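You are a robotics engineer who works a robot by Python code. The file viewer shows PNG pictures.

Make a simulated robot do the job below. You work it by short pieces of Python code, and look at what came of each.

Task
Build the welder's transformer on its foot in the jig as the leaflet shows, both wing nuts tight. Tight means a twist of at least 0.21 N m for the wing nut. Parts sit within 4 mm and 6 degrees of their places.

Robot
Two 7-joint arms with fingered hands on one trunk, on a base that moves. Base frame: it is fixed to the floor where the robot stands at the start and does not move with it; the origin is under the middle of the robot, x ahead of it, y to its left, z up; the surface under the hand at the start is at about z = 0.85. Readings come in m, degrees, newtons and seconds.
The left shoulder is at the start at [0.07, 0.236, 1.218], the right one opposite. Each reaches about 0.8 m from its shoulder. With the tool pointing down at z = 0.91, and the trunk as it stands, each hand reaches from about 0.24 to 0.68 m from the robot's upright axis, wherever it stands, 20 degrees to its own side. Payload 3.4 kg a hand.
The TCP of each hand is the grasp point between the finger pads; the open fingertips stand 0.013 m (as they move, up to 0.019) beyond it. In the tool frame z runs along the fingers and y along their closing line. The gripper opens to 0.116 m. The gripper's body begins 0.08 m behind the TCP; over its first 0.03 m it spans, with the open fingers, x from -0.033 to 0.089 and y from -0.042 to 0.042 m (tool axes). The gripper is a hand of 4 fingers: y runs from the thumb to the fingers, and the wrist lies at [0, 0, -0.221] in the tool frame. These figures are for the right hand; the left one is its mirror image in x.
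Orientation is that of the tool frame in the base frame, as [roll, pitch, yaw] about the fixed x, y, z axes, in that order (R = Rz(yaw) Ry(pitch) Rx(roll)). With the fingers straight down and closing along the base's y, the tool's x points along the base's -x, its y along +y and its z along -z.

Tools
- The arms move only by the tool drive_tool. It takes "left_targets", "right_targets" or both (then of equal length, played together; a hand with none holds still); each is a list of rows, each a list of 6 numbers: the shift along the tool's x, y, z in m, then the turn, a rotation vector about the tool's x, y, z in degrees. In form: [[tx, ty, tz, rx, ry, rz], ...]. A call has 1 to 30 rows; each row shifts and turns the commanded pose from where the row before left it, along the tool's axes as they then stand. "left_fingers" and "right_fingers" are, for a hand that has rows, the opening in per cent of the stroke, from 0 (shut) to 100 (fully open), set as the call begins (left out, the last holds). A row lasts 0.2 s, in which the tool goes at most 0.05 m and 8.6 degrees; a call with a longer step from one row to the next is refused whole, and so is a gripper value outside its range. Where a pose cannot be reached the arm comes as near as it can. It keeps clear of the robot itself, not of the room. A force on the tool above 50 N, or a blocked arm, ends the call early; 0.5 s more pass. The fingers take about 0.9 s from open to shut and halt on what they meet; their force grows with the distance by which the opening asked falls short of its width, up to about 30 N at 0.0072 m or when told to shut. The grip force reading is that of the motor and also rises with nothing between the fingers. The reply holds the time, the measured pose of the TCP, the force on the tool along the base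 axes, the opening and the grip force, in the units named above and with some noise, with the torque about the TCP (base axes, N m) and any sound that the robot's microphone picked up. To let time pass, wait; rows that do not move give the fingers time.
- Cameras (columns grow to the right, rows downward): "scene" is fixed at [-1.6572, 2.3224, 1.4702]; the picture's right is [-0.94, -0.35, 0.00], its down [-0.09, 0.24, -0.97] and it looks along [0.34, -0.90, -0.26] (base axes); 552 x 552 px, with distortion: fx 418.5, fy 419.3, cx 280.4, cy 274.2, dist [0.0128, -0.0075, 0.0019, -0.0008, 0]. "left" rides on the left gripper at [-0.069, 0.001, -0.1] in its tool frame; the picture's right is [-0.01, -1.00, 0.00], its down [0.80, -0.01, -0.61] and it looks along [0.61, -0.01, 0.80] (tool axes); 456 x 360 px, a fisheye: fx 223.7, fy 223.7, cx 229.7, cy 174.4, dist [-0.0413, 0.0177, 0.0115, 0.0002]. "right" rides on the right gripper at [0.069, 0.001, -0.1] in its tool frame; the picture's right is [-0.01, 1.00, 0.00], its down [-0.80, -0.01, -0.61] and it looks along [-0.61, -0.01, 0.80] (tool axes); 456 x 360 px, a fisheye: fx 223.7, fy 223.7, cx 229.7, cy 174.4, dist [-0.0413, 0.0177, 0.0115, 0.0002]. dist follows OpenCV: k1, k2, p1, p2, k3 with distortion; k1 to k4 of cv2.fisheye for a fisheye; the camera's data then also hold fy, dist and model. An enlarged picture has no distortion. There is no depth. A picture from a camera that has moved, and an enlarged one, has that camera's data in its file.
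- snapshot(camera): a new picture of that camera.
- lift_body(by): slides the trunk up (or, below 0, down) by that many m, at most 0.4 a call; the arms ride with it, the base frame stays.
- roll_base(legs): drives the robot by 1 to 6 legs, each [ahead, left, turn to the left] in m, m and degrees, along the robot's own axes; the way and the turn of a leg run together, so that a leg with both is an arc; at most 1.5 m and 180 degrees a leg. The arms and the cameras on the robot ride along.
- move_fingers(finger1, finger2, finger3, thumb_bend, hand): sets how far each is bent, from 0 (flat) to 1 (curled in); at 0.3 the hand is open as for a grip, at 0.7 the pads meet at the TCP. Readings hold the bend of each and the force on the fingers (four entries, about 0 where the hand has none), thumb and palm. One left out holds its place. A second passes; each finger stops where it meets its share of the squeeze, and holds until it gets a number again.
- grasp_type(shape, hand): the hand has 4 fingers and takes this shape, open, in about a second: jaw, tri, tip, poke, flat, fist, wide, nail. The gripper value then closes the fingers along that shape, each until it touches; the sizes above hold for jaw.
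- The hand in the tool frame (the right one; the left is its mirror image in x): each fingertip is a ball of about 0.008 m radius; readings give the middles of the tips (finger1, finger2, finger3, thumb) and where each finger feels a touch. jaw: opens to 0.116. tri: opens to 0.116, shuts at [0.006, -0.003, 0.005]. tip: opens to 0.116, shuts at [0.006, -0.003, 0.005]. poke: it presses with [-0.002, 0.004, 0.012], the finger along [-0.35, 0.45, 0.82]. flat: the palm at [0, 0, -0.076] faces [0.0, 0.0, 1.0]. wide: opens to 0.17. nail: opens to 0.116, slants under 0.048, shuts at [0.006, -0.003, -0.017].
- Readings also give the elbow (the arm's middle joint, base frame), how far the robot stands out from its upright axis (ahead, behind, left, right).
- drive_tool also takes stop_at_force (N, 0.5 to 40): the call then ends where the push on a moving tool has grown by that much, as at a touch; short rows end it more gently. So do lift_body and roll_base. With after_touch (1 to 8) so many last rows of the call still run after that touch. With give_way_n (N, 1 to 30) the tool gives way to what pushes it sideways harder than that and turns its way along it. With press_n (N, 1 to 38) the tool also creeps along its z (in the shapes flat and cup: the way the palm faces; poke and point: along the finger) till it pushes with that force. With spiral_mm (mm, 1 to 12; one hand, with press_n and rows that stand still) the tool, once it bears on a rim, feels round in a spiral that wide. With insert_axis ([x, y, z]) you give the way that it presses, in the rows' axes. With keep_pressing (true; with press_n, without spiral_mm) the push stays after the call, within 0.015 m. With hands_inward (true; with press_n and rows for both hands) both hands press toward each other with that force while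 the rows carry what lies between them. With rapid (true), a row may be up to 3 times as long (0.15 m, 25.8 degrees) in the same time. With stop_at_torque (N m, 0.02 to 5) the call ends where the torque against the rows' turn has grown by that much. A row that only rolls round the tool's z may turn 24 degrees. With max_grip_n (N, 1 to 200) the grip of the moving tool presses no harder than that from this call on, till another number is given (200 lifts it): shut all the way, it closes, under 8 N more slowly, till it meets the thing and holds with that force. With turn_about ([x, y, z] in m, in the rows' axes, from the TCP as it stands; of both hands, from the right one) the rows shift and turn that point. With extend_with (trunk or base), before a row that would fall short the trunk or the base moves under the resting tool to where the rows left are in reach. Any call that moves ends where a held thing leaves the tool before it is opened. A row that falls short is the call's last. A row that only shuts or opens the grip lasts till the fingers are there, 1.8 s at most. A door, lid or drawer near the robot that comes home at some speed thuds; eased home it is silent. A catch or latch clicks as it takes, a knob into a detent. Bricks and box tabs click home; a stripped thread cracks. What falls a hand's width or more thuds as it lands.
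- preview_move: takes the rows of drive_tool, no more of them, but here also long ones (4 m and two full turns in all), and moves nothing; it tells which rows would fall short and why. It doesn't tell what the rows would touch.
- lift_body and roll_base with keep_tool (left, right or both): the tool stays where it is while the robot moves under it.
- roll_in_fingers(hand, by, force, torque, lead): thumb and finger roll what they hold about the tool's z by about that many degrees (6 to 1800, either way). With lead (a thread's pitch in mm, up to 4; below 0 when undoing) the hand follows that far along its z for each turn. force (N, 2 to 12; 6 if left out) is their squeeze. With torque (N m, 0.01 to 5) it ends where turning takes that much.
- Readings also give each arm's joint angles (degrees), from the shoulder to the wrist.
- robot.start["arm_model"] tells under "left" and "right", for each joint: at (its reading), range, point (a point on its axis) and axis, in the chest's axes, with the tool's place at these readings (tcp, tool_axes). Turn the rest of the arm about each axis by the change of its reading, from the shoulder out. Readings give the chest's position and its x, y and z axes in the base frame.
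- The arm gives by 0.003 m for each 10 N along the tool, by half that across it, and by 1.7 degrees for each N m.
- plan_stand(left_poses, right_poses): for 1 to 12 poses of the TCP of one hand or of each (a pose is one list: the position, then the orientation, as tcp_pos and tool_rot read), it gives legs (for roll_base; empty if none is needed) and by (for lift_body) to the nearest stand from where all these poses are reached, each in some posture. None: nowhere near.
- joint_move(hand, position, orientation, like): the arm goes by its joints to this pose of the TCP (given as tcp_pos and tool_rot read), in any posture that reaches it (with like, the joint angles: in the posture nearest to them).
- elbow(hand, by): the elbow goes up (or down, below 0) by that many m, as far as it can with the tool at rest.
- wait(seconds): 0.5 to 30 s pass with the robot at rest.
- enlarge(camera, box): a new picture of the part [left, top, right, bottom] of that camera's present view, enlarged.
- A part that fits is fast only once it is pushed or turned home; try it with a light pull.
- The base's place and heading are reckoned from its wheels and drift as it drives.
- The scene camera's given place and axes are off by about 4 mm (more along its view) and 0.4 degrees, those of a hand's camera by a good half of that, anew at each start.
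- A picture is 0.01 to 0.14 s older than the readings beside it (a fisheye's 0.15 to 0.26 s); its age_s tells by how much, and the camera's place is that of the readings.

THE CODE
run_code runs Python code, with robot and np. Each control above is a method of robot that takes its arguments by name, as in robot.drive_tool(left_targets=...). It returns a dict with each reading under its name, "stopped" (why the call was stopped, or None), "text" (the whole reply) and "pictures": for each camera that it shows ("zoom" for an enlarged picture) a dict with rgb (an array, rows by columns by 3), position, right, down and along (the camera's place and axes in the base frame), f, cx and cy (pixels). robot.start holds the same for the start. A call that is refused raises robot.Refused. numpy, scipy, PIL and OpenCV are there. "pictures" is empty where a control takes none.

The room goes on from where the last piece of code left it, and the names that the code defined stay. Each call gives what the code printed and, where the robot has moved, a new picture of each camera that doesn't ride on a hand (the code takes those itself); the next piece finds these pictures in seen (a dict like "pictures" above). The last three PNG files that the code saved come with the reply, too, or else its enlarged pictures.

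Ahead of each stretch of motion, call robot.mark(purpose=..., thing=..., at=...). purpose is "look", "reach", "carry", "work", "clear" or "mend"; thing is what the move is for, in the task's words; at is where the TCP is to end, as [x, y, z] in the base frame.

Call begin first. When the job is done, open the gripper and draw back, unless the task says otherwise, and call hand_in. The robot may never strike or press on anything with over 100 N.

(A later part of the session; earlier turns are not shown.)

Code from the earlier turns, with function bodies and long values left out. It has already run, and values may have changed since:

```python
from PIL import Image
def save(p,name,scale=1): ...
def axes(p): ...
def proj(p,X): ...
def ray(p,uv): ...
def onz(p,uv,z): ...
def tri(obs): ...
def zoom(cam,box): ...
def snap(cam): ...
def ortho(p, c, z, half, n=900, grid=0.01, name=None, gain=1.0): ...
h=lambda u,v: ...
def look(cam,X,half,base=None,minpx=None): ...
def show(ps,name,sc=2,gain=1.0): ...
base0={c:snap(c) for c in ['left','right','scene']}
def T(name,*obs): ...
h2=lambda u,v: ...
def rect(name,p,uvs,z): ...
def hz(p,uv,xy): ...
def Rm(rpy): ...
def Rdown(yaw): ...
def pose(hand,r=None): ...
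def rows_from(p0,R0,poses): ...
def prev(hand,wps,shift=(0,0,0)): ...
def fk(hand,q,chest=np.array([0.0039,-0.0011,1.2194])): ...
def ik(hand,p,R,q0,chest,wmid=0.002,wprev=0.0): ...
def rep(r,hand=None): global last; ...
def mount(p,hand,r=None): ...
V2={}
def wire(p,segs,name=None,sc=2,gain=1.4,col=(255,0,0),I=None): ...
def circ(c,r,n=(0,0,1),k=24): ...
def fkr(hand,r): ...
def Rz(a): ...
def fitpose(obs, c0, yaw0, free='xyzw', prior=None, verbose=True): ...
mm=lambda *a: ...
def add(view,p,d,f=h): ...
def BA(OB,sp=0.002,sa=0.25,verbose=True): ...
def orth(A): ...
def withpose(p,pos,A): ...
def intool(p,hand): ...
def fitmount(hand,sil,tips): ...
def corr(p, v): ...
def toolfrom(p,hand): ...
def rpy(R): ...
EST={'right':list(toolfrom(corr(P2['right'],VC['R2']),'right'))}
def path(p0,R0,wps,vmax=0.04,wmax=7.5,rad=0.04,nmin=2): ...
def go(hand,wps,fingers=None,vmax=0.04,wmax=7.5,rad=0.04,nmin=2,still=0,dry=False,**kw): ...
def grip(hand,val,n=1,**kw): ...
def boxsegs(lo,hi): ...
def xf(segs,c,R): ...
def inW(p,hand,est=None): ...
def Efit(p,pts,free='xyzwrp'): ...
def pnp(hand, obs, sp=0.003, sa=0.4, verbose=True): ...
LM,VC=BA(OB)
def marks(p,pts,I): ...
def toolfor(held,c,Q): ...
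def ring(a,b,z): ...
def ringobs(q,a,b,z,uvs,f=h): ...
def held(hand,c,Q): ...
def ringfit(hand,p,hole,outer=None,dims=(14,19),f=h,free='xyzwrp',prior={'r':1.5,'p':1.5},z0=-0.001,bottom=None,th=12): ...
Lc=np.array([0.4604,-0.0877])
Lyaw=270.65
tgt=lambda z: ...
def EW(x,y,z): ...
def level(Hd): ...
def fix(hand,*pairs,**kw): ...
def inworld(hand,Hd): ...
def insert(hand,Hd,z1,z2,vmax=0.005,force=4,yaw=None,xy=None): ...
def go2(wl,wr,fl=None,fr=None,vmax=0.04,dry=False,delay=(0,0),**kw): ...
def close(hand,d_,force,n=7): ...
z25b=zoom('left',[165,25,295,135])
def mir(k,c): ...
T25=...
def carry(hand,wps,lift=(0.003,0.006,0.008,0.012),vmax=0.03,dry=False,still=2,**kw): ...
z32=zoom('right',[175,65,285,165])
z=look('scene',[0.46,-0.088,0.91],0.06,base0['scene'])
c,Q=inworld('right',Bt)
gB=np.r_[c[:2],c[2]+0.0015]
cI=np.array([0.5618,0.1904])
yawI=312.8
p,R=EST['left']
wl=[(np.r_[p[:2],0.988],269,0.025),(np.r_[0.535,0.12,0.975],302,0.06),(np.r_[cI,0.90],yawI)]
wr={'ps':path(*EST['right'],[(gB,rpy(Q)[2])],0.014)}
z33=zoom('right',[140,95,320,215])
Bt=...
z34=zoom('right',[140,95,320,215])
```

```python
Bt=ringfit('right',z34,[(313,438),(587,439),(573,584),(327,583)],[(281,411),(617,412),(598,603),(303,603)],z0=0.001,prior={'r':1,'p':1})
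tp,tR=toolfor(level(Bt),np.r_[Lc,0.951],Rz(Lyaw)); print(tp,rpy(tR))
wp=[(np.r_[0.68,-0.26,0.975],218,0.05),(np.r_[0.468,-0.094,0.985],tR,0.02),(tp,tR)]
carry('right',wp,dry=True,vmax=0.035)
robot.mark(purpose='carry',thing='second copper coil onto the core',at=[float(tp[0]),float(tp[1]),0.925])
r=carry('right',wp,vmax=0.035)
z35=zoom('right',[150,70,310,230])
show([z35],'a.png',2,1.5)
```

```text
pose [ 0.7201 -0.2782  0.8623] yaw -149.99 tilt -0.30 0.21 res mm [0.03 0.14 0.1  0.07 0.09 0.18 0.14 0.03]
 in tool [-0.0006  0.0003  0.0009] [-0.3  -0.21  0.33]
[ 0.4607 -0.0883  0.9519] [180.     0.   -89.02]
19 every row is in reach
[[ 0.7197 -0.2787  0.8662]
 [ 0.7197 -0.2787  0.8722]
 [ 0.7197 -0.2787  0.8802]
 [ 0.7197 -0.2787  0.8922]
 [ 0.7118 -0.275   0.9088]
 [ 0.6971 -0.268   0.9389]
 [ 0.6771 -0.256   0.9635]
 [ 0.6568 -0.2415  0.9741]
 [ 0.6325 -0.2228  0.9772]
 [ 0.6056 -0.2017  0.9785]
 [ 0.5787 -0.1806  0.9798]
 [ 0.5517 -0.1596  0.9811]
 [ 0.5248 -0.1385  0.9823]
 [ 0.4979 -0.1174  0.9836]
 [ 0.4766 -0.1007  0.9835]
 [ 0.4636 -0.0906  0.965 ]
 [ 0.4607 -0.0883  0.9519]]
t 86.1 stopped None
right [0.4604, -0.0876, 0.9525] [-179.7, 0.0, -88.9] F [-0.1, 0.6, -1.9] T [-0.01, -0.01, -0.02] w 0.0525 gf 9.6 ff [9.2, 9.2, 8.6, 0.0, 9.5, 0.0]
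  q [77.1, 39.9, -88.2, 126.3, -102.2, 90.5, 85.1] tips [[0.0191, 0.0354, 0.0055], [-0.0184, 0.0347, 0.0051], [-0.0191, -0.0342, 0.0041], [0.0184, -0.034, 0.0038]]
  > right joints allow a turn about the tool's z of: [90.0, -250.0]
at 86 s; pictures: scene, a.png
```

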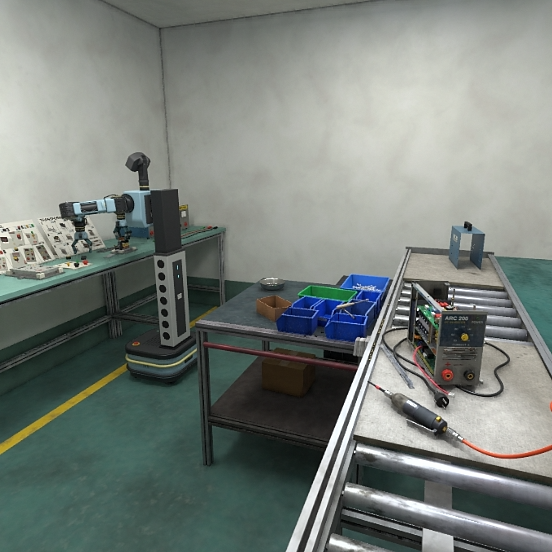

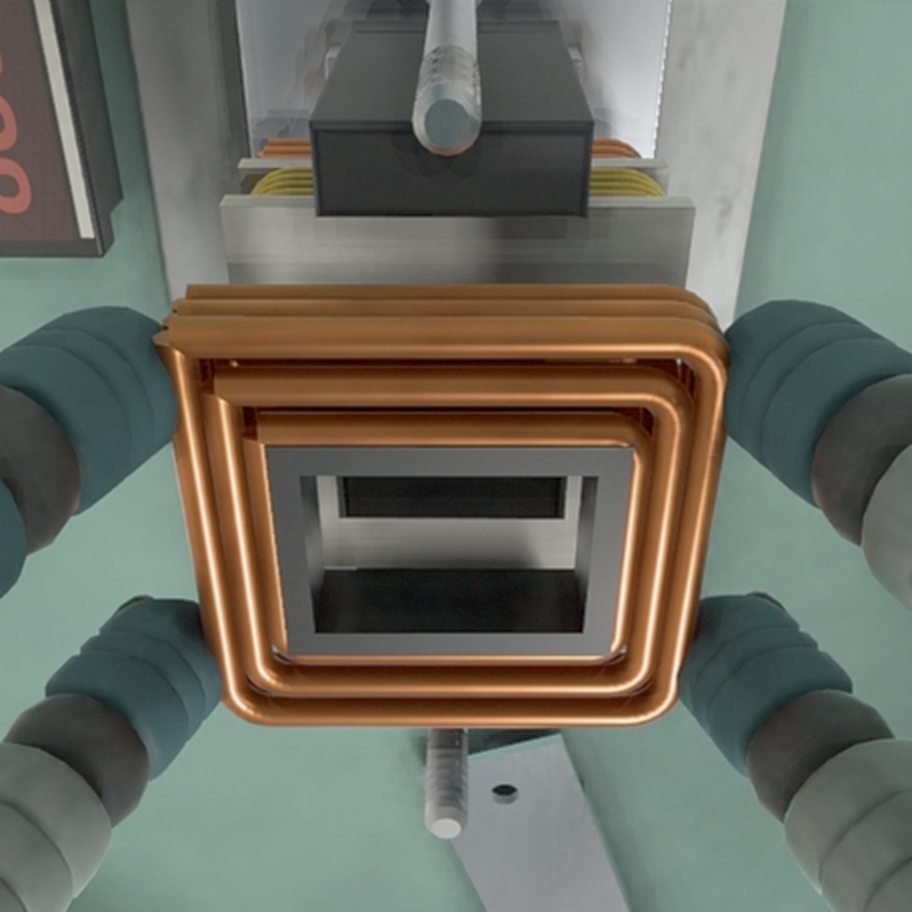

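```python
T35=fix('right',(z35,{'studA':(447,124),'n+':(310,122),'n-':(594,121),'n2+':(317,216),'n2-':(588,216),'studB':(446,828),'m2+':(341,518),'m2-':(564,518)},h),sa=0.2)
Bt=ringfit('right',z35,[(299,476),(598,476),(583,632),(315,632)],[(266,447),(633,447),(611,655),(287,655)],bottom=[None,None,(575,569),(323,569)],prior={'r':1,'p':1})
c,Q=inworld('right',Bt)
if np.linalg.norm(c[:2]-Lc)<0.004:
    r=insert('right',Bt,0.947,0.918,force=5)
    z36=zoom('right',[150,90,310,250])
    z=look('scene',[0.46,-0.088,0.91],0.06,base0['scene'])
    show([z36],'a.png',2,1.4);show([z],'b.png',1.4,1.3)
```

```text
pnp corr [ 0.3  -0.1  -0.17 -0.02 -0.12  0.05] res [0.19 0.2  0.08 0.15 0.13 0.43 0.2  0.2 ]
 tool [ 0.461  -0.0884  0.9517] [-179.88   -0.03  -88.97]
pose [ 0.4607 -0.0877  0.9508] yaw -89.47 tilt 0.25 -1.03 res mm [0.06 0.07 0.04 0.03 0.27 0.16 0.18 0.17 0.18 0.19]
 in tool [-0.0007  0.0003  0.0009] [0.12 1.   0.5 ]
 part in W [ 0.4607 -0.0877  0.9508] [  0.25  -1.03 -89.47]
 part in W [ 0.4607 -0.0877  0.9508] [  0.25  -1.03 -89.47]
t 88.1 stopped stopped in row 7 (right hand): the force on the tool changed by as much as was asked; the commanded pose now lies on the row's line, as far along as the tool got
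right [0.4604, -0.0888, 0.9298] [-179.7, 0.1, -88.9] F [0.5, 0.0, -0.9] T [0.02, 0.01, -0.01] w 0.0525 gf 9.7 ff [9.1, 9.4, 8.9, 0.0, 9.4, 0.1]
  q [74.8, 39.8, -90.2, 125.0, -105.7, 88.4, 84.4] tips [[0.0191, 0.0354, 0.0055], [-0.0195, 0.0341, 0.0042], [-0.0191, -0.0342, 0.0041], [0.0184, -0.034, 0.0038]]
  > right joints allow a turn about the tool's z of: [90.0, -260.0]
  > stopped in row 7 (right hand): the force on the tool changed by as much as was asked; the commanded pose now lies on the row's line, as far along as the tool got
  est [ 0.461  -0.0896  0.929 ] [-179.88   -0.03  -88.85]
 part in W [ 0.4607 -0.0889  0.9281] [  0.25  -1.03 -89.35]
at 88 s; pictures: scene, a.png, b.png
```

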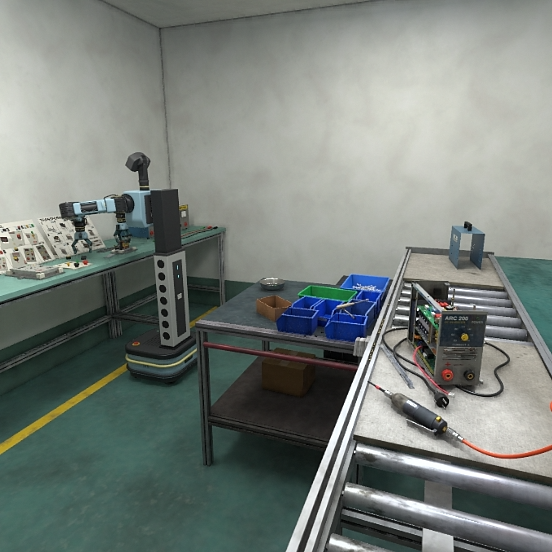

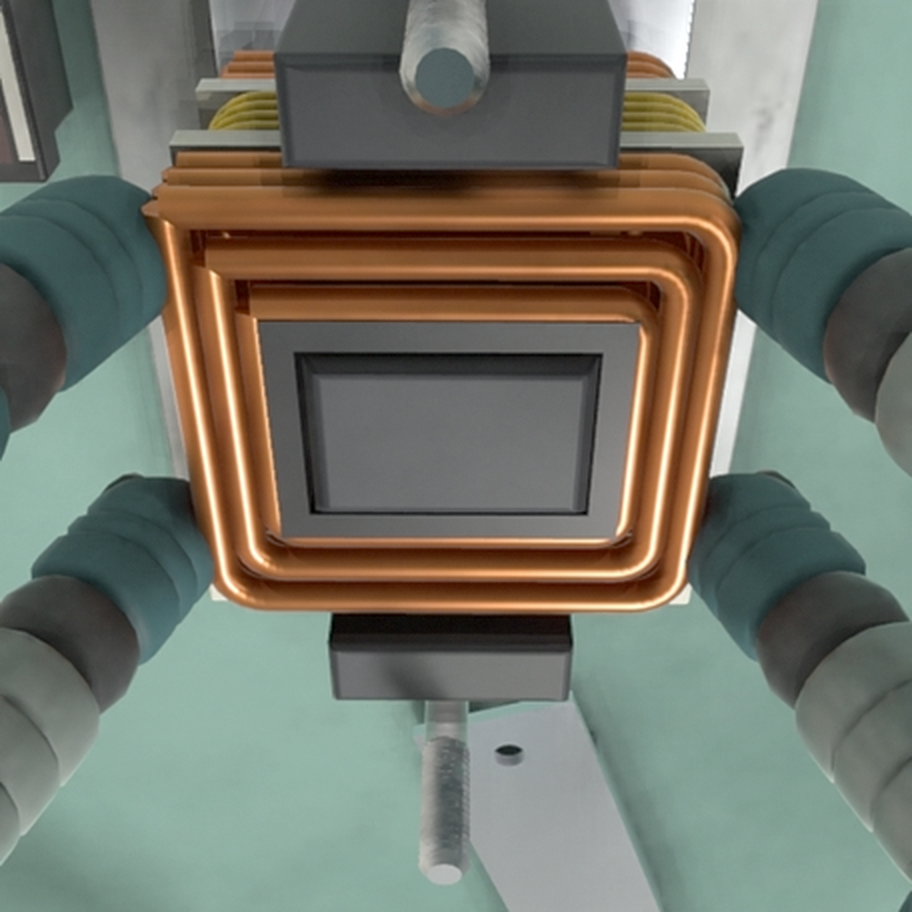

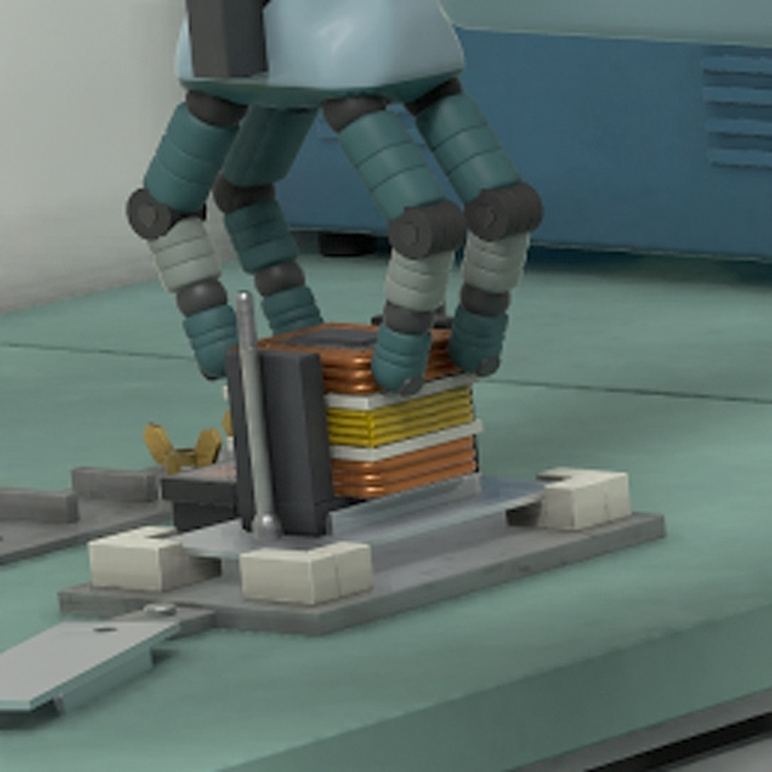

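```python
T36=fix('right',(z36,{'studA':(444,78),'n+':(274,55),'n-':(629,55),'n2+':(285,168),'n2-':(618,170),'studB':(444,874),'f+':(329,647),'f-':(573,648)},h),sa=0.2)
c,Q=inworld('right',Bt)
robot.mark(purpose='clear',thing='second copper coil',at=[0.461,-0.088,0.98])
r=grip('right',64)
z37=zoom('left',[150,55,310,215])
Isegs=boxsegs(mm(-40,-15,-10),mm(40,15,-1))
wire(inW(z37,'left'),xf(Isegs,np.r_[cI,0.859],Rz(yawI)),'a.png',gain=1.3)
a=Image.fromarray(V2['rack']['rgb'][45:215,25:195]).resize((1020,1020),Image.LANCZOS); a.save('b.png')
```

```text
pnp corr [-0.05  1.39 -1.64 -0.06 -0.1  -0.03] res [0.19 0.05 0.08 0.17 0.05 0.06 0.29 0.22]
 tool [ 0.4609 -0.0882  0.9274] [-179.79   -0.09  -88.88]
 part in W [ 0.4606 -0.0875  0.9264] [  0.34  -1.09 -89.38]
t 89.2 stopped None
right [0.4602, -0.0889, 0.93] [-179.7, 0.1, -89.0] F [-0.9, -0.4, -0.3] T [-0.04, -0.02, -0.02] w 0.0737 gf 0.0 ff [0.0, 0.1, 0.0, 0.0, 0.0, 0.0]
  q [74.8, 39.8, -90.2, 125.1, -105.8, 88.4, 84.4] tips [[0.0196, 0.0451, 0.0042], [-0.0196, 0.0454, 0.0048], [-0.0197, -0.0451, 0.005], [0.0187, -0.0451, 0.0048]]
  > right joints allow a turn about the tool's z of: [90.0, -260.0]
at 89 s; pictures: scene, a.png, b.png
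```

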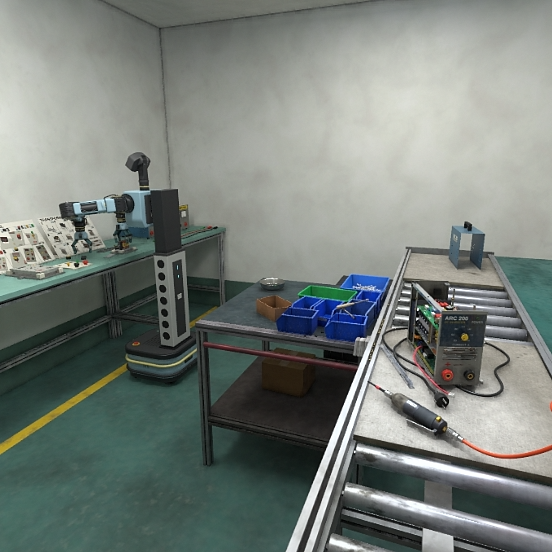

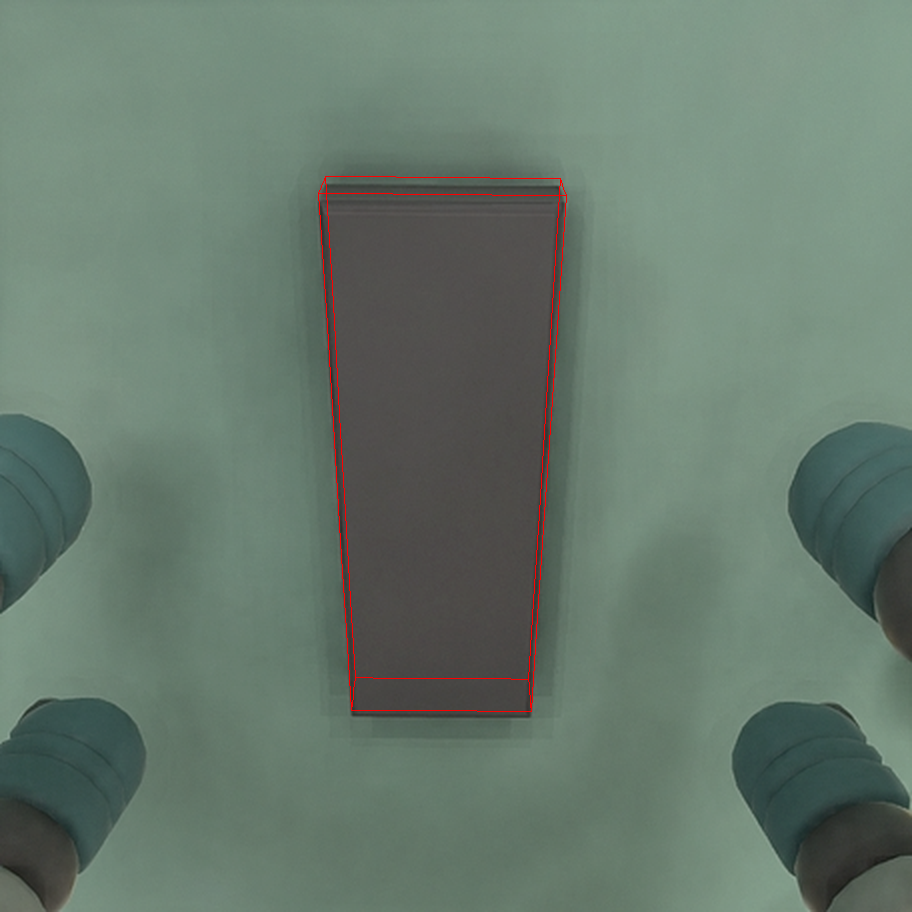

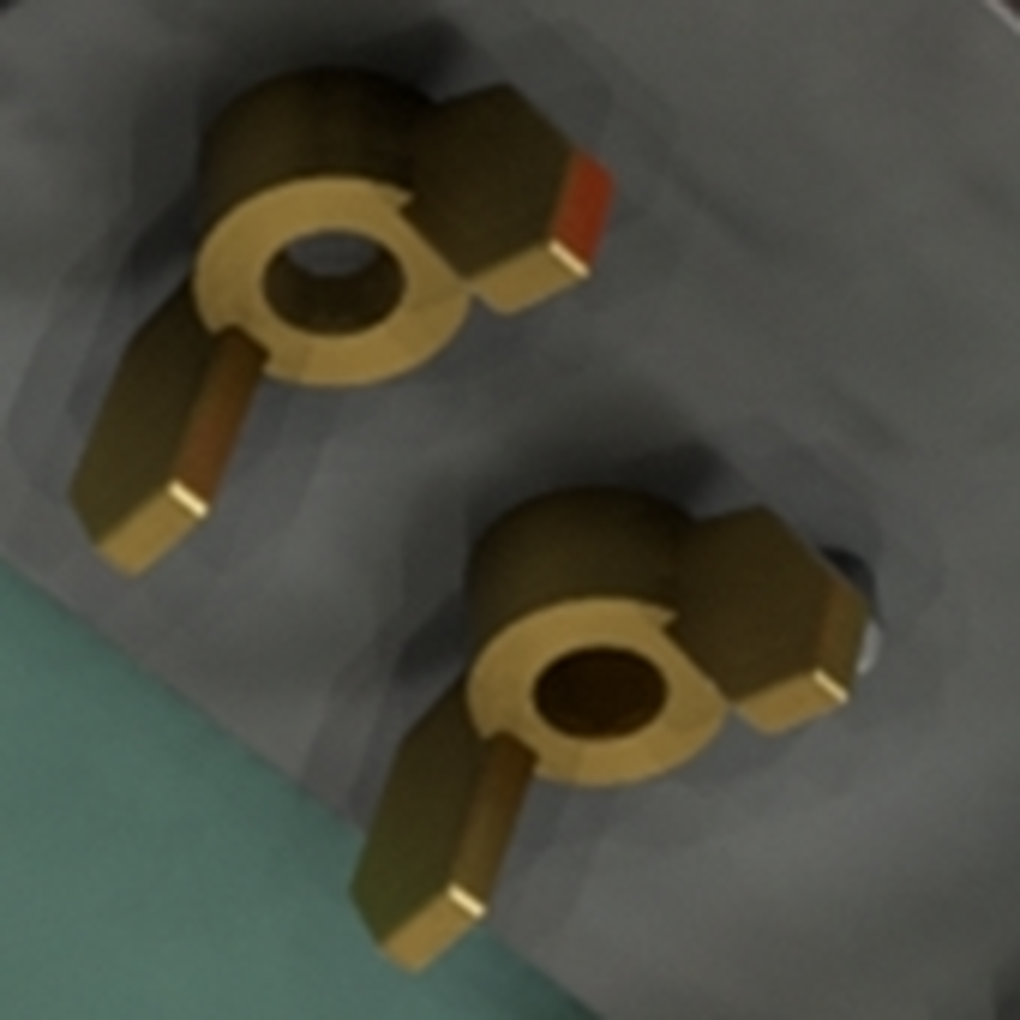

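```python
q=corr(V2['rack'],VC['R2']); g=lambda u,v:(25+(u+.5)/6-.5,45+(v+.5)/6-.5)
def ony(p,uv,y):
    d=ray(p,uv); return p['position']+d*(y-p['position'][1])/d[1]
n1=LM['nut1']
for uv in [(400,207),(465,283),(552,245),(577,152),(505,83),(440,103),(230,328),(170,488),(97,545),(68,495),(125,350),(190,285)]:
    print(uv,((ony(q,g(*uv),n1[1]-0.0015)-n1)*1000).round(1))
print('hub',[np.linalg.norm(onz(q,g(*u),n1[2])-n1).round(4) for u in [(195,280),(468,290),(330,385),(335,177),(263,282),(405,282)]])
print('thick',onz(q,g(170,488),0.8687),onz(q,g(203,512),0.8687), 'rack top',LM['rk--'][2],n1)
def barfit(hand,p,uvs,a,b,z0,f=h,prior={'r':.2,'p':.2},extra=()):
    q=inW(p,hand); t,R=EST[hand]; sg=1 if hand=='right' else -1
    obs=ringobs(q,a,b,0,uvs,f)+[(q,mm(*m),f(*uv)) for m,uv in extra]
    c,Q=fitpose(obs,t+R@[0,0,z0],rpy(R)[2]+(0 if sg==1 else 180),'xyzwrp',prior=prior)
    if sg==-1: Q=Q@Rz(180)
    return held(hand,c,Q)
It=barfit('left',z37,[(318,202),(566,203),(531,717),(352,716)],40,15,0.042)
c,Q=inworld('left',It)
```

```text
(400, 207) [-5.5 -1.5  0.1]
(465, 283) [-9.1 -1.5  8. ]
(552, 245) [-14.2  -1.5   9.3]
(577, 152) [-15.9  -1.5   4.4]
(505, 83) [-12.   -1.5  -3.5]
(440, 103) [-8.1 -1.5 -5.2]
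(230, 328) [ 5.2 -1.5  0.6]
(170, 488) [ 8.9 -1.5  8.7]
(97, 545) [13.5 -1.5  9.2]
(68, 495) [15.5 -1.5  4.6]
(125, 350) [11.9 -1.5 -2.8]
(190, 285) [ 7.7 -1.5 -4.3]
hub [np.float64(0.0065), np.float64(0.0063), np.float64(0.0065), np.float64(0.0065), np.float64(0.0033), np.float64(0.0033)]
thick [ 0.626  -0.2207  0.8687] [ 0.6259 -0.2185  0.8687] rack top 0.850972834073305 [ 0.6169 -0.2194  0.8604]
pose [0.5623 0.1898 0.8586] yaw 132.87 tilt 0.02 -0.02 res mm [0.07 0.09 0.09 0.07]
 in tool [0.0008 0.     0.0414] [-0.02 -0.02 -0.07]
 part in W [0.5623 0.1898 0.8586] [ -0.02   0.02 -47.13]
at 89 s; pictures: none, as the robot has not moved
```

```python
EST['right'][1]=Rdown(271.1)
p,R=EST['right']; N1=LM['nut1'].copy(); N2=LM['nut2'].copy()
wr=[(np.r_[p[:2],0.99],272,0.025),(np.r_[0.595,-0.178,0.98],345,0.05),(np.r_[N2[:2],0.905],360.5)]
gI=np.r_[c[:2],c[2]+0.0058]
wl={'ps':path(*EST['left'],[(gI,rpy(Q)[2])],0.012)}
robot.mark(purpose='reach',thing='I bar (left hand) and first wing nut (right hand)',at=[float(v) for v in gI])
go2(wl,wr,dry=True,delay=(4,0))
r=go2(wl,wr,fl=48,delay=(4,0))
z38=zoom('left',[140,75,320,255]); wire(inW(z38,'left'),xf(Isegs,np.r_[c[:2],c[2]+0.001],Q),'a.png',gain=1.3)
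z=look('scene',[0.46,-0.088,0.91],0.06,base0['scene']);z2=look('scene',gI,0.05,base0['scene']);show([z,z2],'b.png',1.5,1.3)
```

```text
15 every row is in reach
left fingertips at the last pose, as now bent (base frame): [[0.515, 0.173, 0.861], [0.541, 0.145, 0.862], [0.607, 0.206, 0.861], [0.581, 0.234, 0.862]]
right fingertips at the last pose, as now bent (base frame): [[0.645, -0.235, 0.902], [0.607, -0.235, 0.902], [0.605, -0.145, 0.902], [0.643, -0.145, 0.903]]
[[0.5619 0.1903 0.8948]
 [0.562  0.1902 0.8853]
 [0.5622 0.19   0.8758]
 [0.5623 0.1899 0.8682]
 [0.5623 0.1898 0.8644]]
[[ 0.4609 -0.0882  0.9487]
 [ 0.4676 -0.0927  0.9848]
 [ 0.4759 -0.0982  0.9883]
 [ 0.4879 -0.1063  0.988 ]
 [ 0.5013 -0.1152  0.987 ]
 [ 0.5146 -0.1242  0.986 ]
 [ 0.528  -0.1331  0.985 ]
 [ 0.5413 -0.142   0.984 ]
 [ 0.5546 -0.1509  0.983 ]
 [ 0.5665 -0.1588  0.9811]
 [ 0.5764 -0.1652  0.9779]
 [ 0.5854 -0.1708  0.9734]
 [ 0.6081 -0.1832  0.9471]
 [ 0.6196 -0.188   0.9191]
 [ 0.6253 -0.1903  0.905 ]]
t 92.8 stopped None
left [0.5602, 0.1889, 0.8653] [-179.9, 0.1, -47.2] F [0.0, 0.5, -0.2] T [0.0, 0.0, 0.0] w 0.0557 gf 0.1 ff [0.0, 0.0, 0.1, 0.0, 0.1, 0.0]
  q [81.5, 48.3, -102.9, 104.9, -100.9, 73.0, 101.7] tips [[-0.0192, 0.0362, 0.0051], [0.0184, 0.0353, 0.0043], [0.0192, -0.035, 0.0045], [-0.019, -0.0363, 0.0051]]
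right [0.6247, -0.1896, 0.907] [179.8, -0.2, 0.8] F [0.7, -0.3, 0.0] T [0.03, 0.01, -0.01] w 0.0737 gf 0.1 ff [0.1, 0.1, 0.0, 0.0, 0.1, 0.0]
  q [76.2, 41.8, -87.0, 90.3, -100.7, 83.7, -42.0] tips [[0.0196, 0.0451, 0.0042], [-0.0196, 0.0454, 0.0048], [-0.0197, -0.0451, 0.005], [0.0187, -0.0451, 0.0048]]
  > left joints allow a turn about the tool's z of: [270.0, -70.0]
  > right joints allow a turn about the tool's z of: [210.0, -130.0]
at 93 s; pictures: scene, a.png, b.png
```

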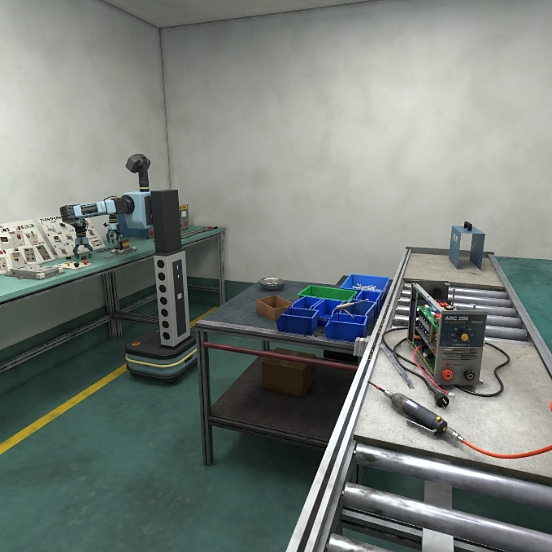

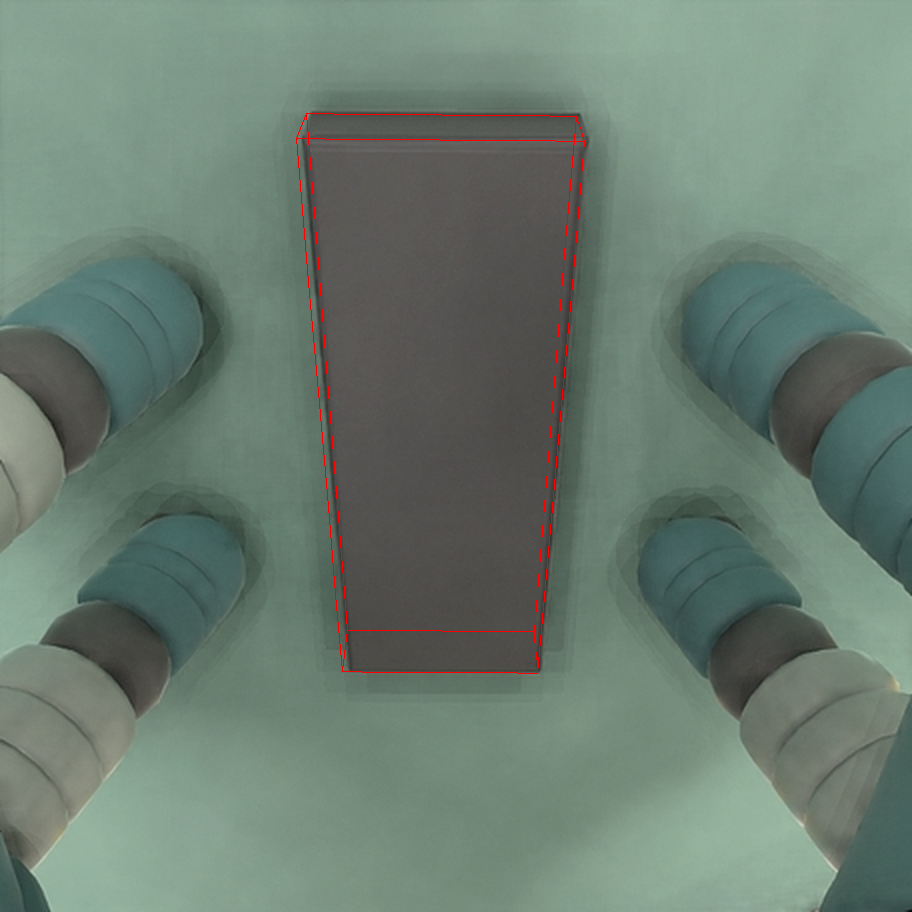

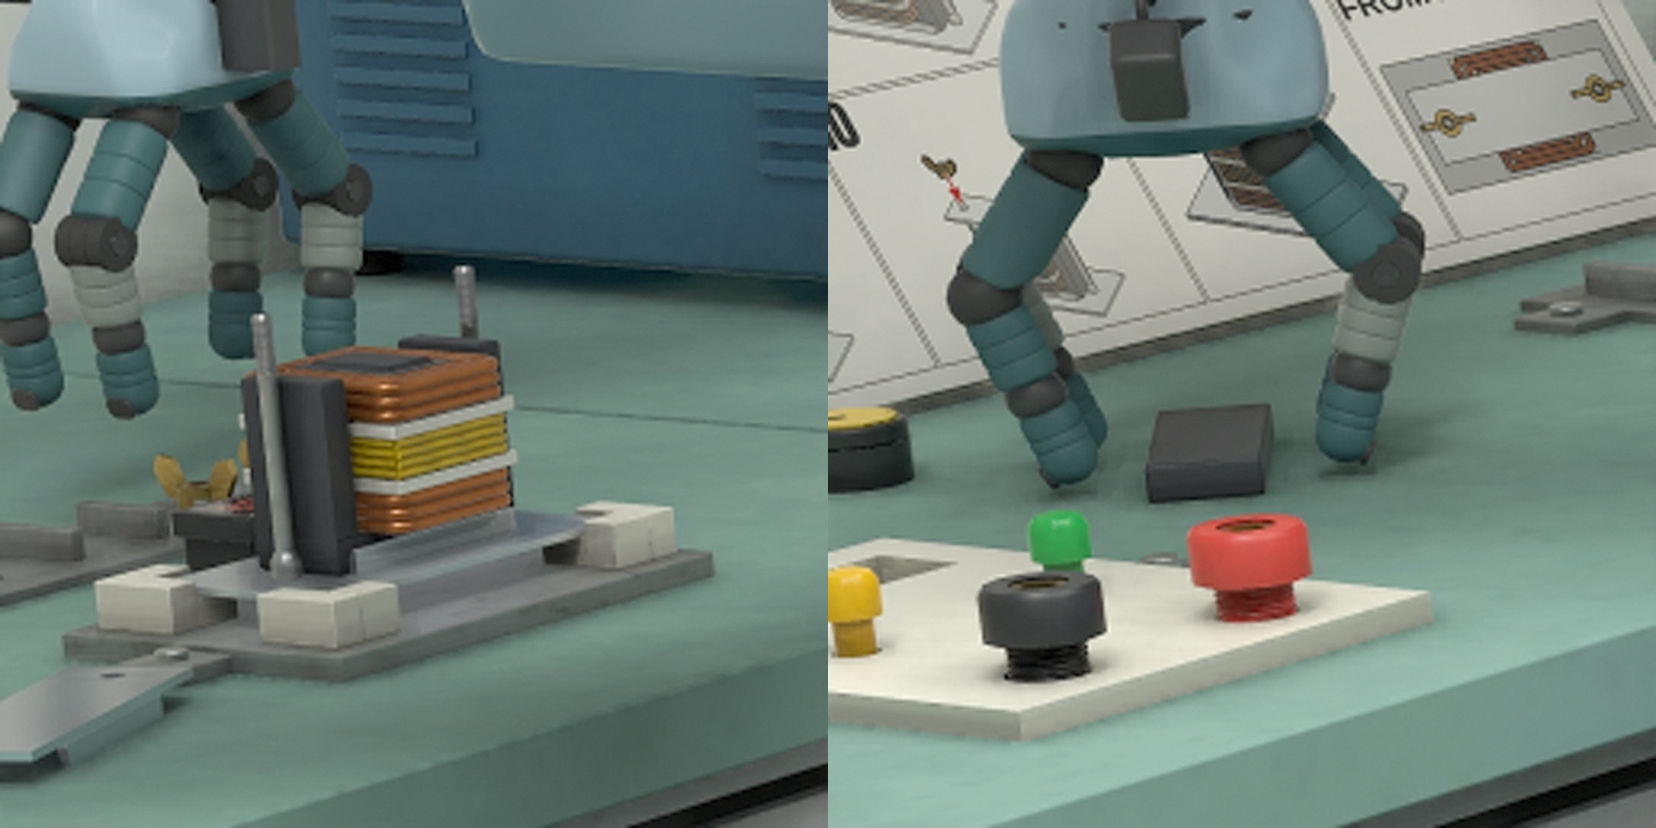

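```python
It=barfit('left',z38,[(301,140),(589,140),(541,672),(347,671)],40,15,0.006)
dz=float(np.clip(It[0][2]-0.0040,0,0.003)); d_=np.array([0,It[0][1]-0.0008,dz]); print(d_)
p,R=EST['left']
r=rep(robot.drive_tool(left_targets=[list(d_)+[0,0,0]]+[[0]*6]*7,left_fingers=0,right_targets=[[0]*6]*8,right_fingers=12,max_grip_n=10)); EST['left'][0]=p+R@d_
print(r.get('left_touch'))
z39=zoom('left',[140,75,320,255]); z40=zoom('right',[160,80,300,220]); show([z39,z40],'a.png',2,1.3)
```

```text
pose [0.5628 0.1901 0.8582] yaw 132.97 tilt 0.02 -0.00 res mm [0.1  0.12 0.08 0.04]
 in tool [ 0.0001 -0.0005  0.0061] [-0.02 -0.   -0.1 ]
[ 0.     -0.0013  0.0021]
t 94.9 stopped None
left [0.5622, 0.1895, 0.8641] [180.0, 0.1, -47.2] F [-0.5, 0.6, -0.2] T [-0.02, 0.01, 0.01] w 0.025 gf 10.6 ff [10.5, 8.5, 8.3, 0.0, 11.0, 0.0]
  q [81.3, 48.2, -102.9, 104.4, -100.9, 72.8, 101.3] tips [[-0.0187, 0.0221, 0.0048], [0.0186, 0.021, 0.0033], [0.0185, -0.0201, 0.0034], [-0.0184, -0.019, 0.0052]]
right [0.6232, -0.1873, 0.9066] [-179.9, -0.3, 0.6] F [0.2, -0.3, -0.3] T [0.03, -0.01, -0.02] w 0.0145 gf 0.0 ff [0.1, 0.0, 0.0, 0.0, 0.0, 0.0]
  q [76.2, 41.9, -87.0, 90.5, -100.7, 83.6, -41.8] tips [[0.0187, 0.0151, 0.0044], [-0.0188, 0.0152, 0.0044], [-0.0189, -0.0149, 0.004], [0.019, -0.0152, 0.0049]]
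  > left joints allow a turn about the tool's z of: [270.0, -70.0]
  > right joints allow a turn about the tool's z of: [210.0, -130.0]
[[-0.0196, 0.0157, 0.0052], [0.019, 0.0153, 0.0039], [0.0195, -0.0137, 0.0031], [-0.0192, -0.0144, 0.0042]]
at 95 s; pictures: scene, a.png
```

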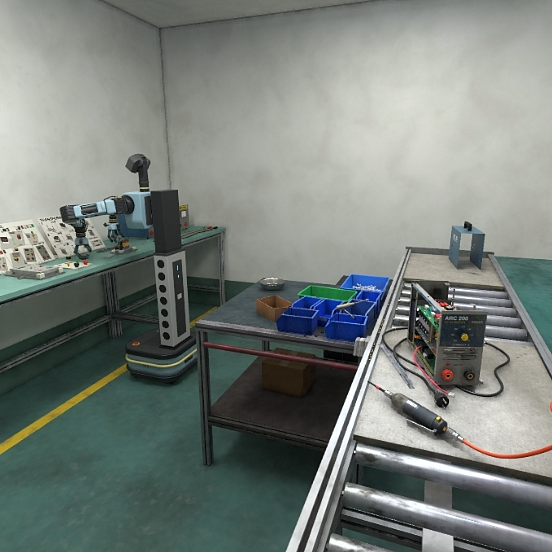

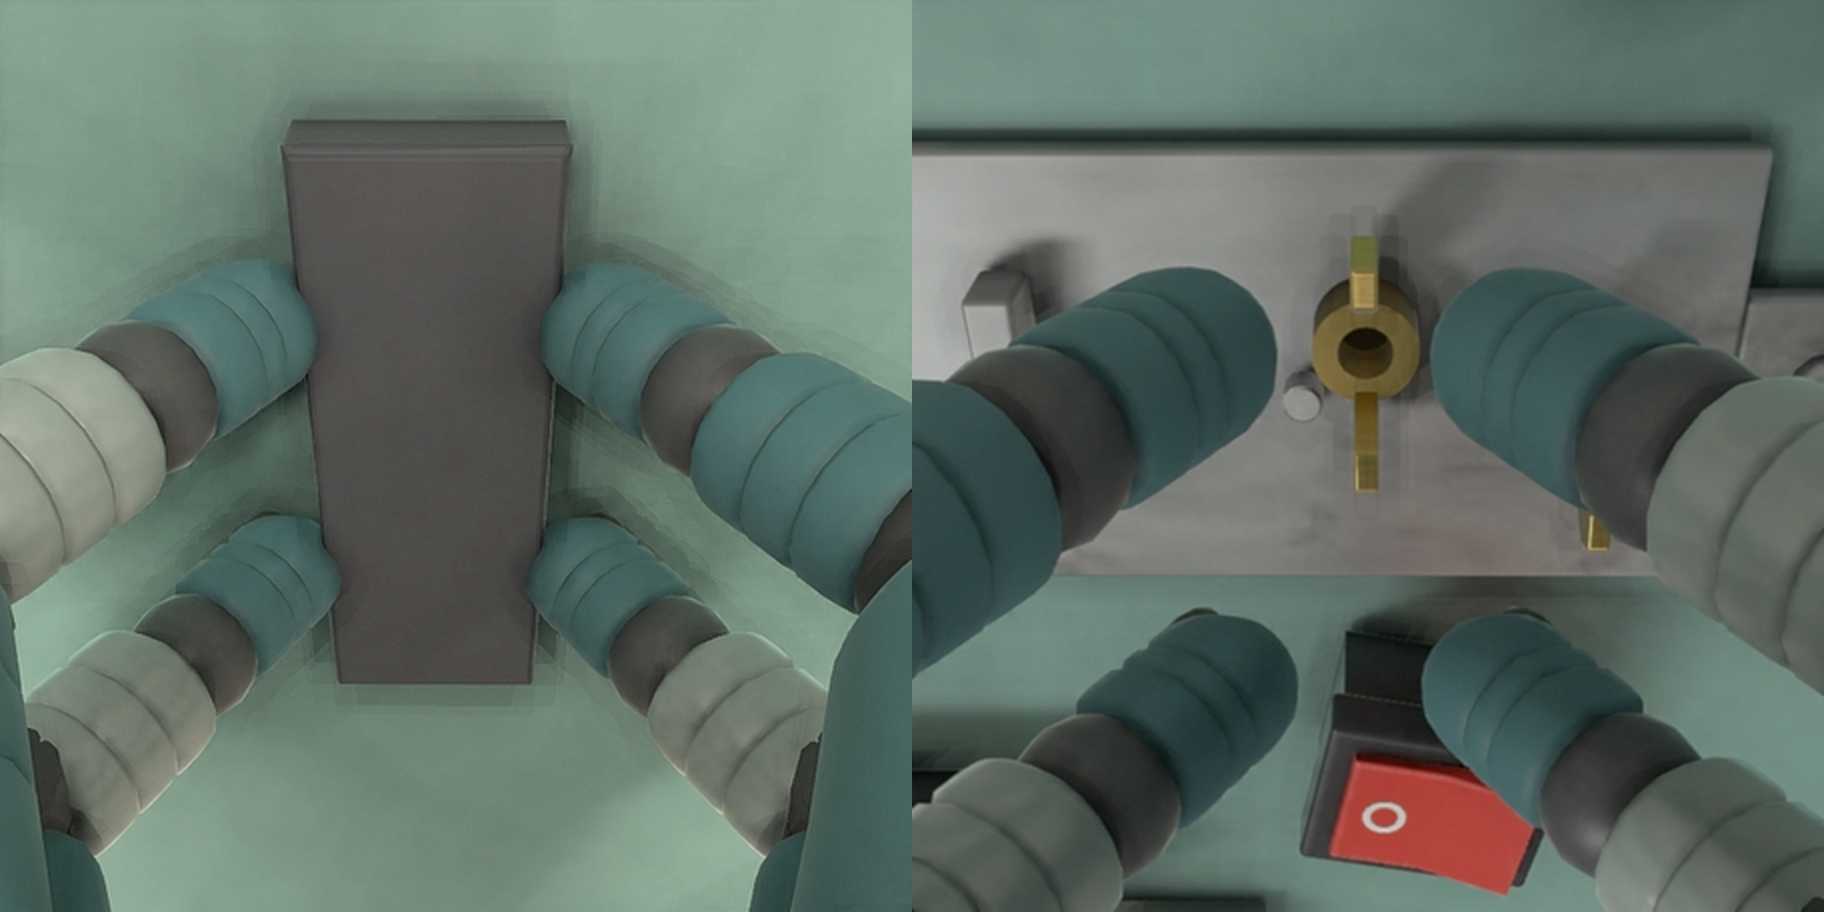

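```python
It=barfit('left',z39,[(281,147),(573,146),(533,684),(338,684)],40,15,0.004,prior={'r':.5,'p':.5})
tp,tR=toolfor(level(It),np.r_[Lc,0.9665],Rz(Lyaw)); print(tp,rpy(tR))
wp=[(np.r_[0.55,0.16,0.975],308,0.05),(np.r_[0.463,-0.082,0.99],tR,0.015),(tp,tR)]
carry('left',wp,dry=True,vmax=0.032)
robot.mark(purpose='carry',thing='I bar onto the core',at=[float(tp[0]),float(tp[1]),0.942])
r=carry('left',wp,vmax=0.032)
z41=zoom('left',[135,50,325,240]); z41b=zoom('left',[170,15,290,115])
show([z41,z41b],'a.png',2,1.3)
```

```text
pose [0.5627 0.1898 0.8583] yaw 133.36 tilt 0.06 0.33 res mm [0.02 0.09 0.18 0.16]
 in tool [0.0002 0.001  0.0039] [-0.06  0.33 -0.49]
[ 0.4614 -0.0875  0.9704] [180.     0.   -89.84]
19 every row is in reach
[[ 0.5633  0.1907  0.8652]
 [ 0.5633  0.1907  0.8712]
 [ 0.5633  0.1907  0.8792]
 [ 0.5633  0.1907  0.8912]
 [ 0.5608  0.185   0.9068]
 [ 0.5563  0.1745  0.9351]
 [ 0.5499  0.1584  0.9599]
 [ 0.5409  0.1344  0.974 ]
 [ 0.5306  0.1061  0.9783]
 [ 0.5203  0.0774  0.9801]
 [ 0.51    0.0488  0.9819]
 [ 0.4997  0.0201  0.9837]
 [ 0.4894 -0.0085  0.9854]
 [ 0.4791 -0.0372  0.9872]
 [ 0.4688 -0.0658  0.989 ]
 [ 0.4624 -0.0841  0.9821]
 [ 0.4614 -0.0875  0.9704]]
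t 99.6 stopped None
left [0.4591, -0.0879, 0.9713] [-180.0, 0.2, -90.2] F [0.3, -0.3, -1.3] T [-0.01, 0.01, 0.01] w 0.0249 gf 9.8 ff [10.1, 8.3, 8.0, 0.0, 10.3, 0.1]
  q [90.3, 2.1, -94.6, 98.1, -90.6, 85.5, 96.1] tips [[-0.0187, 0.0221, 0.0048], [0.0186, 0.021, 0.0033], [0.019, -0.0189, 0.0045], [-0.0184, -0.019, 0.0052]]
  > left joints allow a turn about the tool's z of: [260.0, -70.0]
at 100 s; pictures: scene, a.png
```

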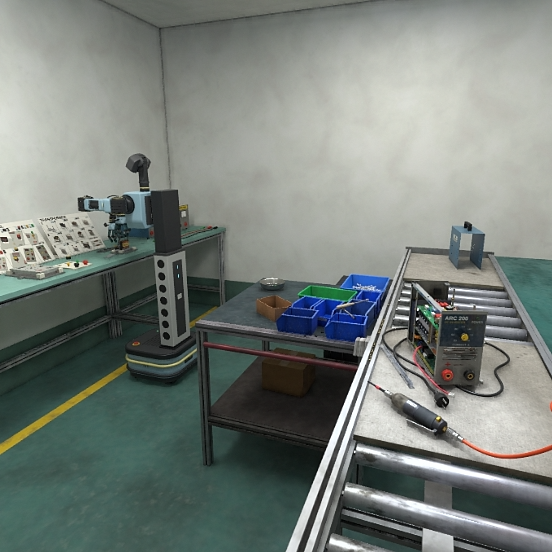

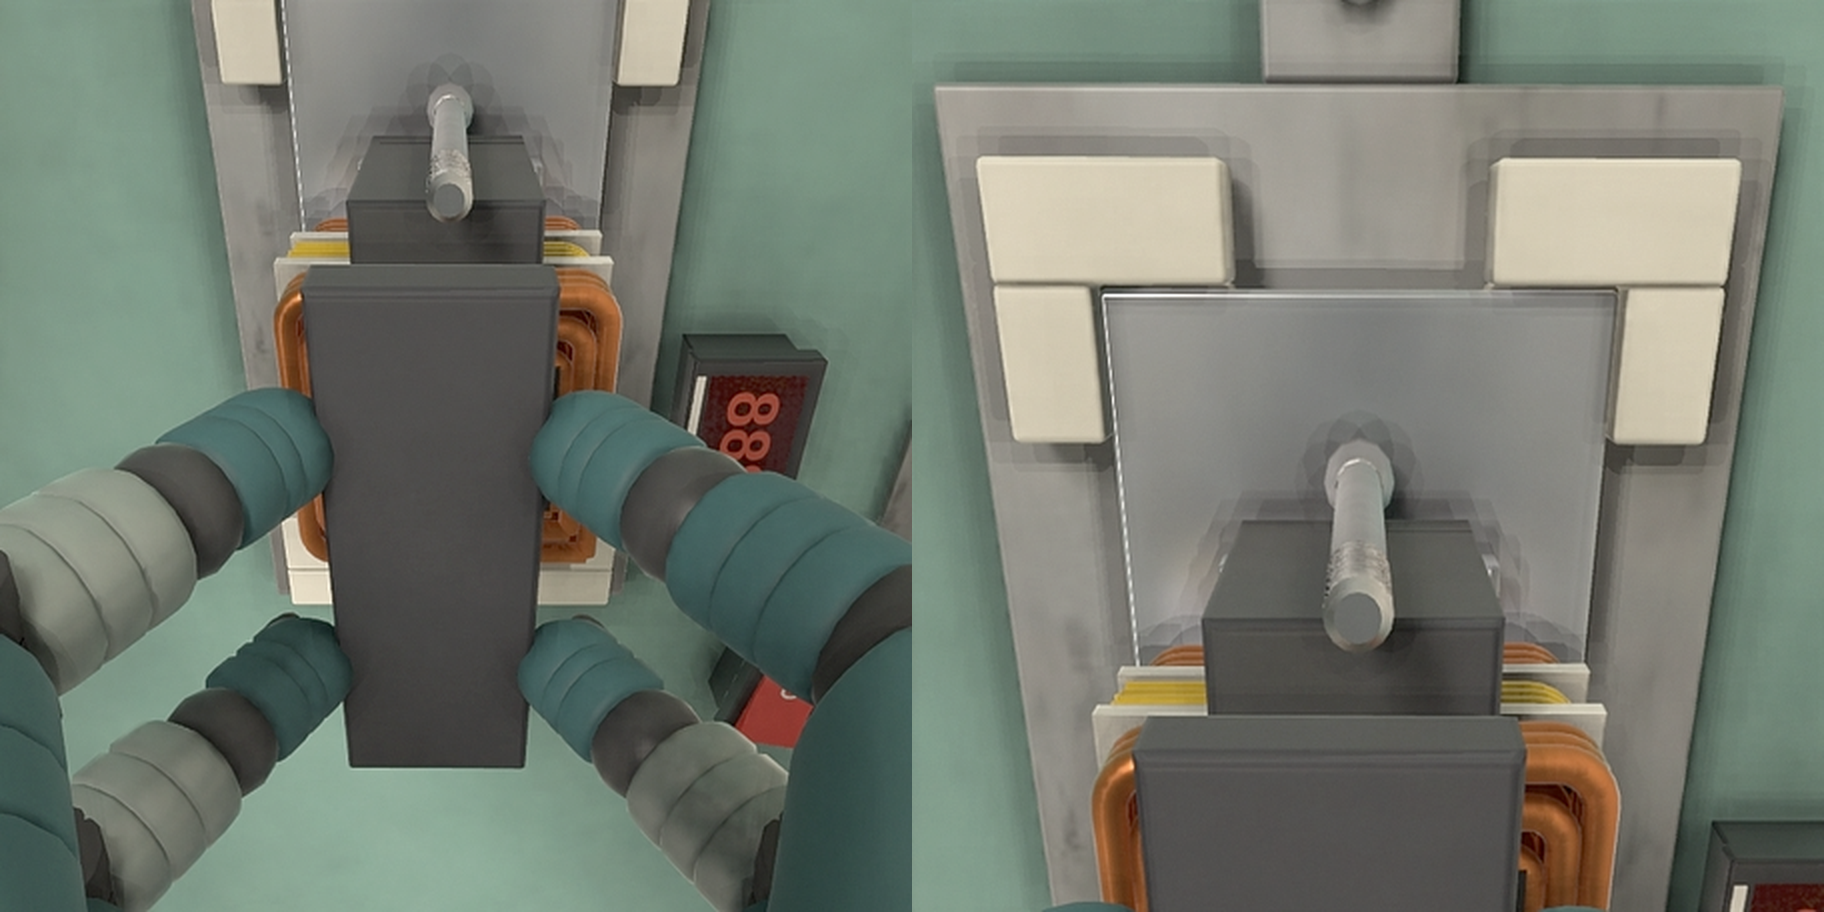

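```python
q=inW(z25b,'left',T25)
for k,u in {'f++':(1611,194),'f-+':(1074,193),'Lblk--':(1607,349),'Lblk--o':(1482,185),'Lblk+-':(985,346),'Lb1':(1741,53),'Lb2':(940,52),'Lb3':(1700,349),'Lb4':(1080,347),'Lb5':(1207,185)}.items():
    X=onz(q,h2(*u),LM[k][2]); print(k,((X-LM[k])*1000).round(1),end=' '); LM[k]=X
print()
T41=fix('left',(z41b,{'f++':(1618,293),'f-+':(1102,294),'studB':(1358,619),'Lblk--':(1616,444),'Lblk--o':(1492,284),'Lblk+-':(1015,441),'Lb1':(1741,159),'Lb2':(977,157),'Lb3':(1704,444),'Lb4':(1102,442),'Lb5':(1228,283),'Ln+':(1201,619),'Ln-':(1505,618)},h2),sa=0.2)
It=barfit('left',z41,[(302,292),(559,291),(526,769),(349,767)],40,15,0.004,prior={'r':.5,'p':.5})
c,Q=inworld('left',It)
```

```text
f++ [-0.8 -1.2  0. ] f-+ [ 0.3 -0.8  0. ] Lblk-- [-0.6 -1.5  0. ] Lblk--o [ 0.3 -1.6  0. ] Lblk+- [ 0.2 -1.1  0. ] Lb1 [-0.6 -1.7  0. ] Lb2 [ 0.4 -1.9  0. ] Lb3 [-0.7 -1.7  0. ] Lb4 [ 0.1 -1.6  0. ] Lb5 [ 0.1 -1.6  0. ] 
pnp corr [-1.7  -1.27 -0.83 -0.23 -0.11 -0.17] res [0.09 0.14 0.07 0.23 0.27 0.26 0.1  0.17 0.04 0.4  0.29 0.19 0.09]
 tool [ 0.4597 -0.0888  0.9696] [-179.89   -0.23  -90.02]
pose [ 0.4587 -0.0895  0.9653] yaw 90.42 tilt -0.32 0.54 res mm [0.16 0.16 0.18 0.17]
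 in tool [0.0007 0.001  0.0043] [ 0.21  0.31 -0.44]
 part in W [ 0.4587 -0.0895  0.9653] [  0.32  -0.54 -89.58]
at 100 s; pictures: none, as the robot has not moved
```

```python
r=insert('left',It,0.9625,0.934,vmax=0.004,force=4,xy=np.array([0.4605,-0.0877]))
z42=zoom('left',[135,55,325,245]); z42b=zoom('left',[175,45,285,135])
show([z42,z42b],'a.png',2,1.3)
z=look('scene',[0.46,-0.088,0.92],0.05,base0['scene']);show([z],'b.png',1.6,1.4)
```

```text
part in W [ 0.4587 -0.0895  0.9653] [  0.32  -0.54 -89.58]
t 102.2 stopped stopped in row 10 (left hand): the force on the tool changed by as much as was asked; the commanded pose now lies on the row's line, as far along as the tool got
left [0.4609, -0.0872, 0.944] [180.0, 0.3, -89.5] F [-0.1, -0.1, 1.1] T [0.04, -0.01, -0.01] w 0.0242 gf 10.1 ff [9.8, 9.4, 9.3, 0.1, 10.1, 0.1]
  q [87.9, 1.8, -97.4, 97.0, -93.2, 83.1, 96.0] tips [[-0.0187, 0.0221, 0.0048], [0.0186, 0.021, 0.0033], [0.019, -0.0189, 0.0045], [-0.0184, -0.019, 0.0052]]
  > left joints allow a turn about the tool's z of: [260.0, -90.0]
  > stopped in row 10 (left hand): the force on the tool changed by as much as was asked; the commanded pose now lies on the row's line, as far along as the tool got
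  est [ 0.4615 -0.0881  0.9423] [-179.89   -0.23  -89.79]
 part in W [ 0.4605 -0.0888  0.938 ] [  0.32  -0.54 -89.35]
at 102 s; pictures: scene, a.png, b.png
```

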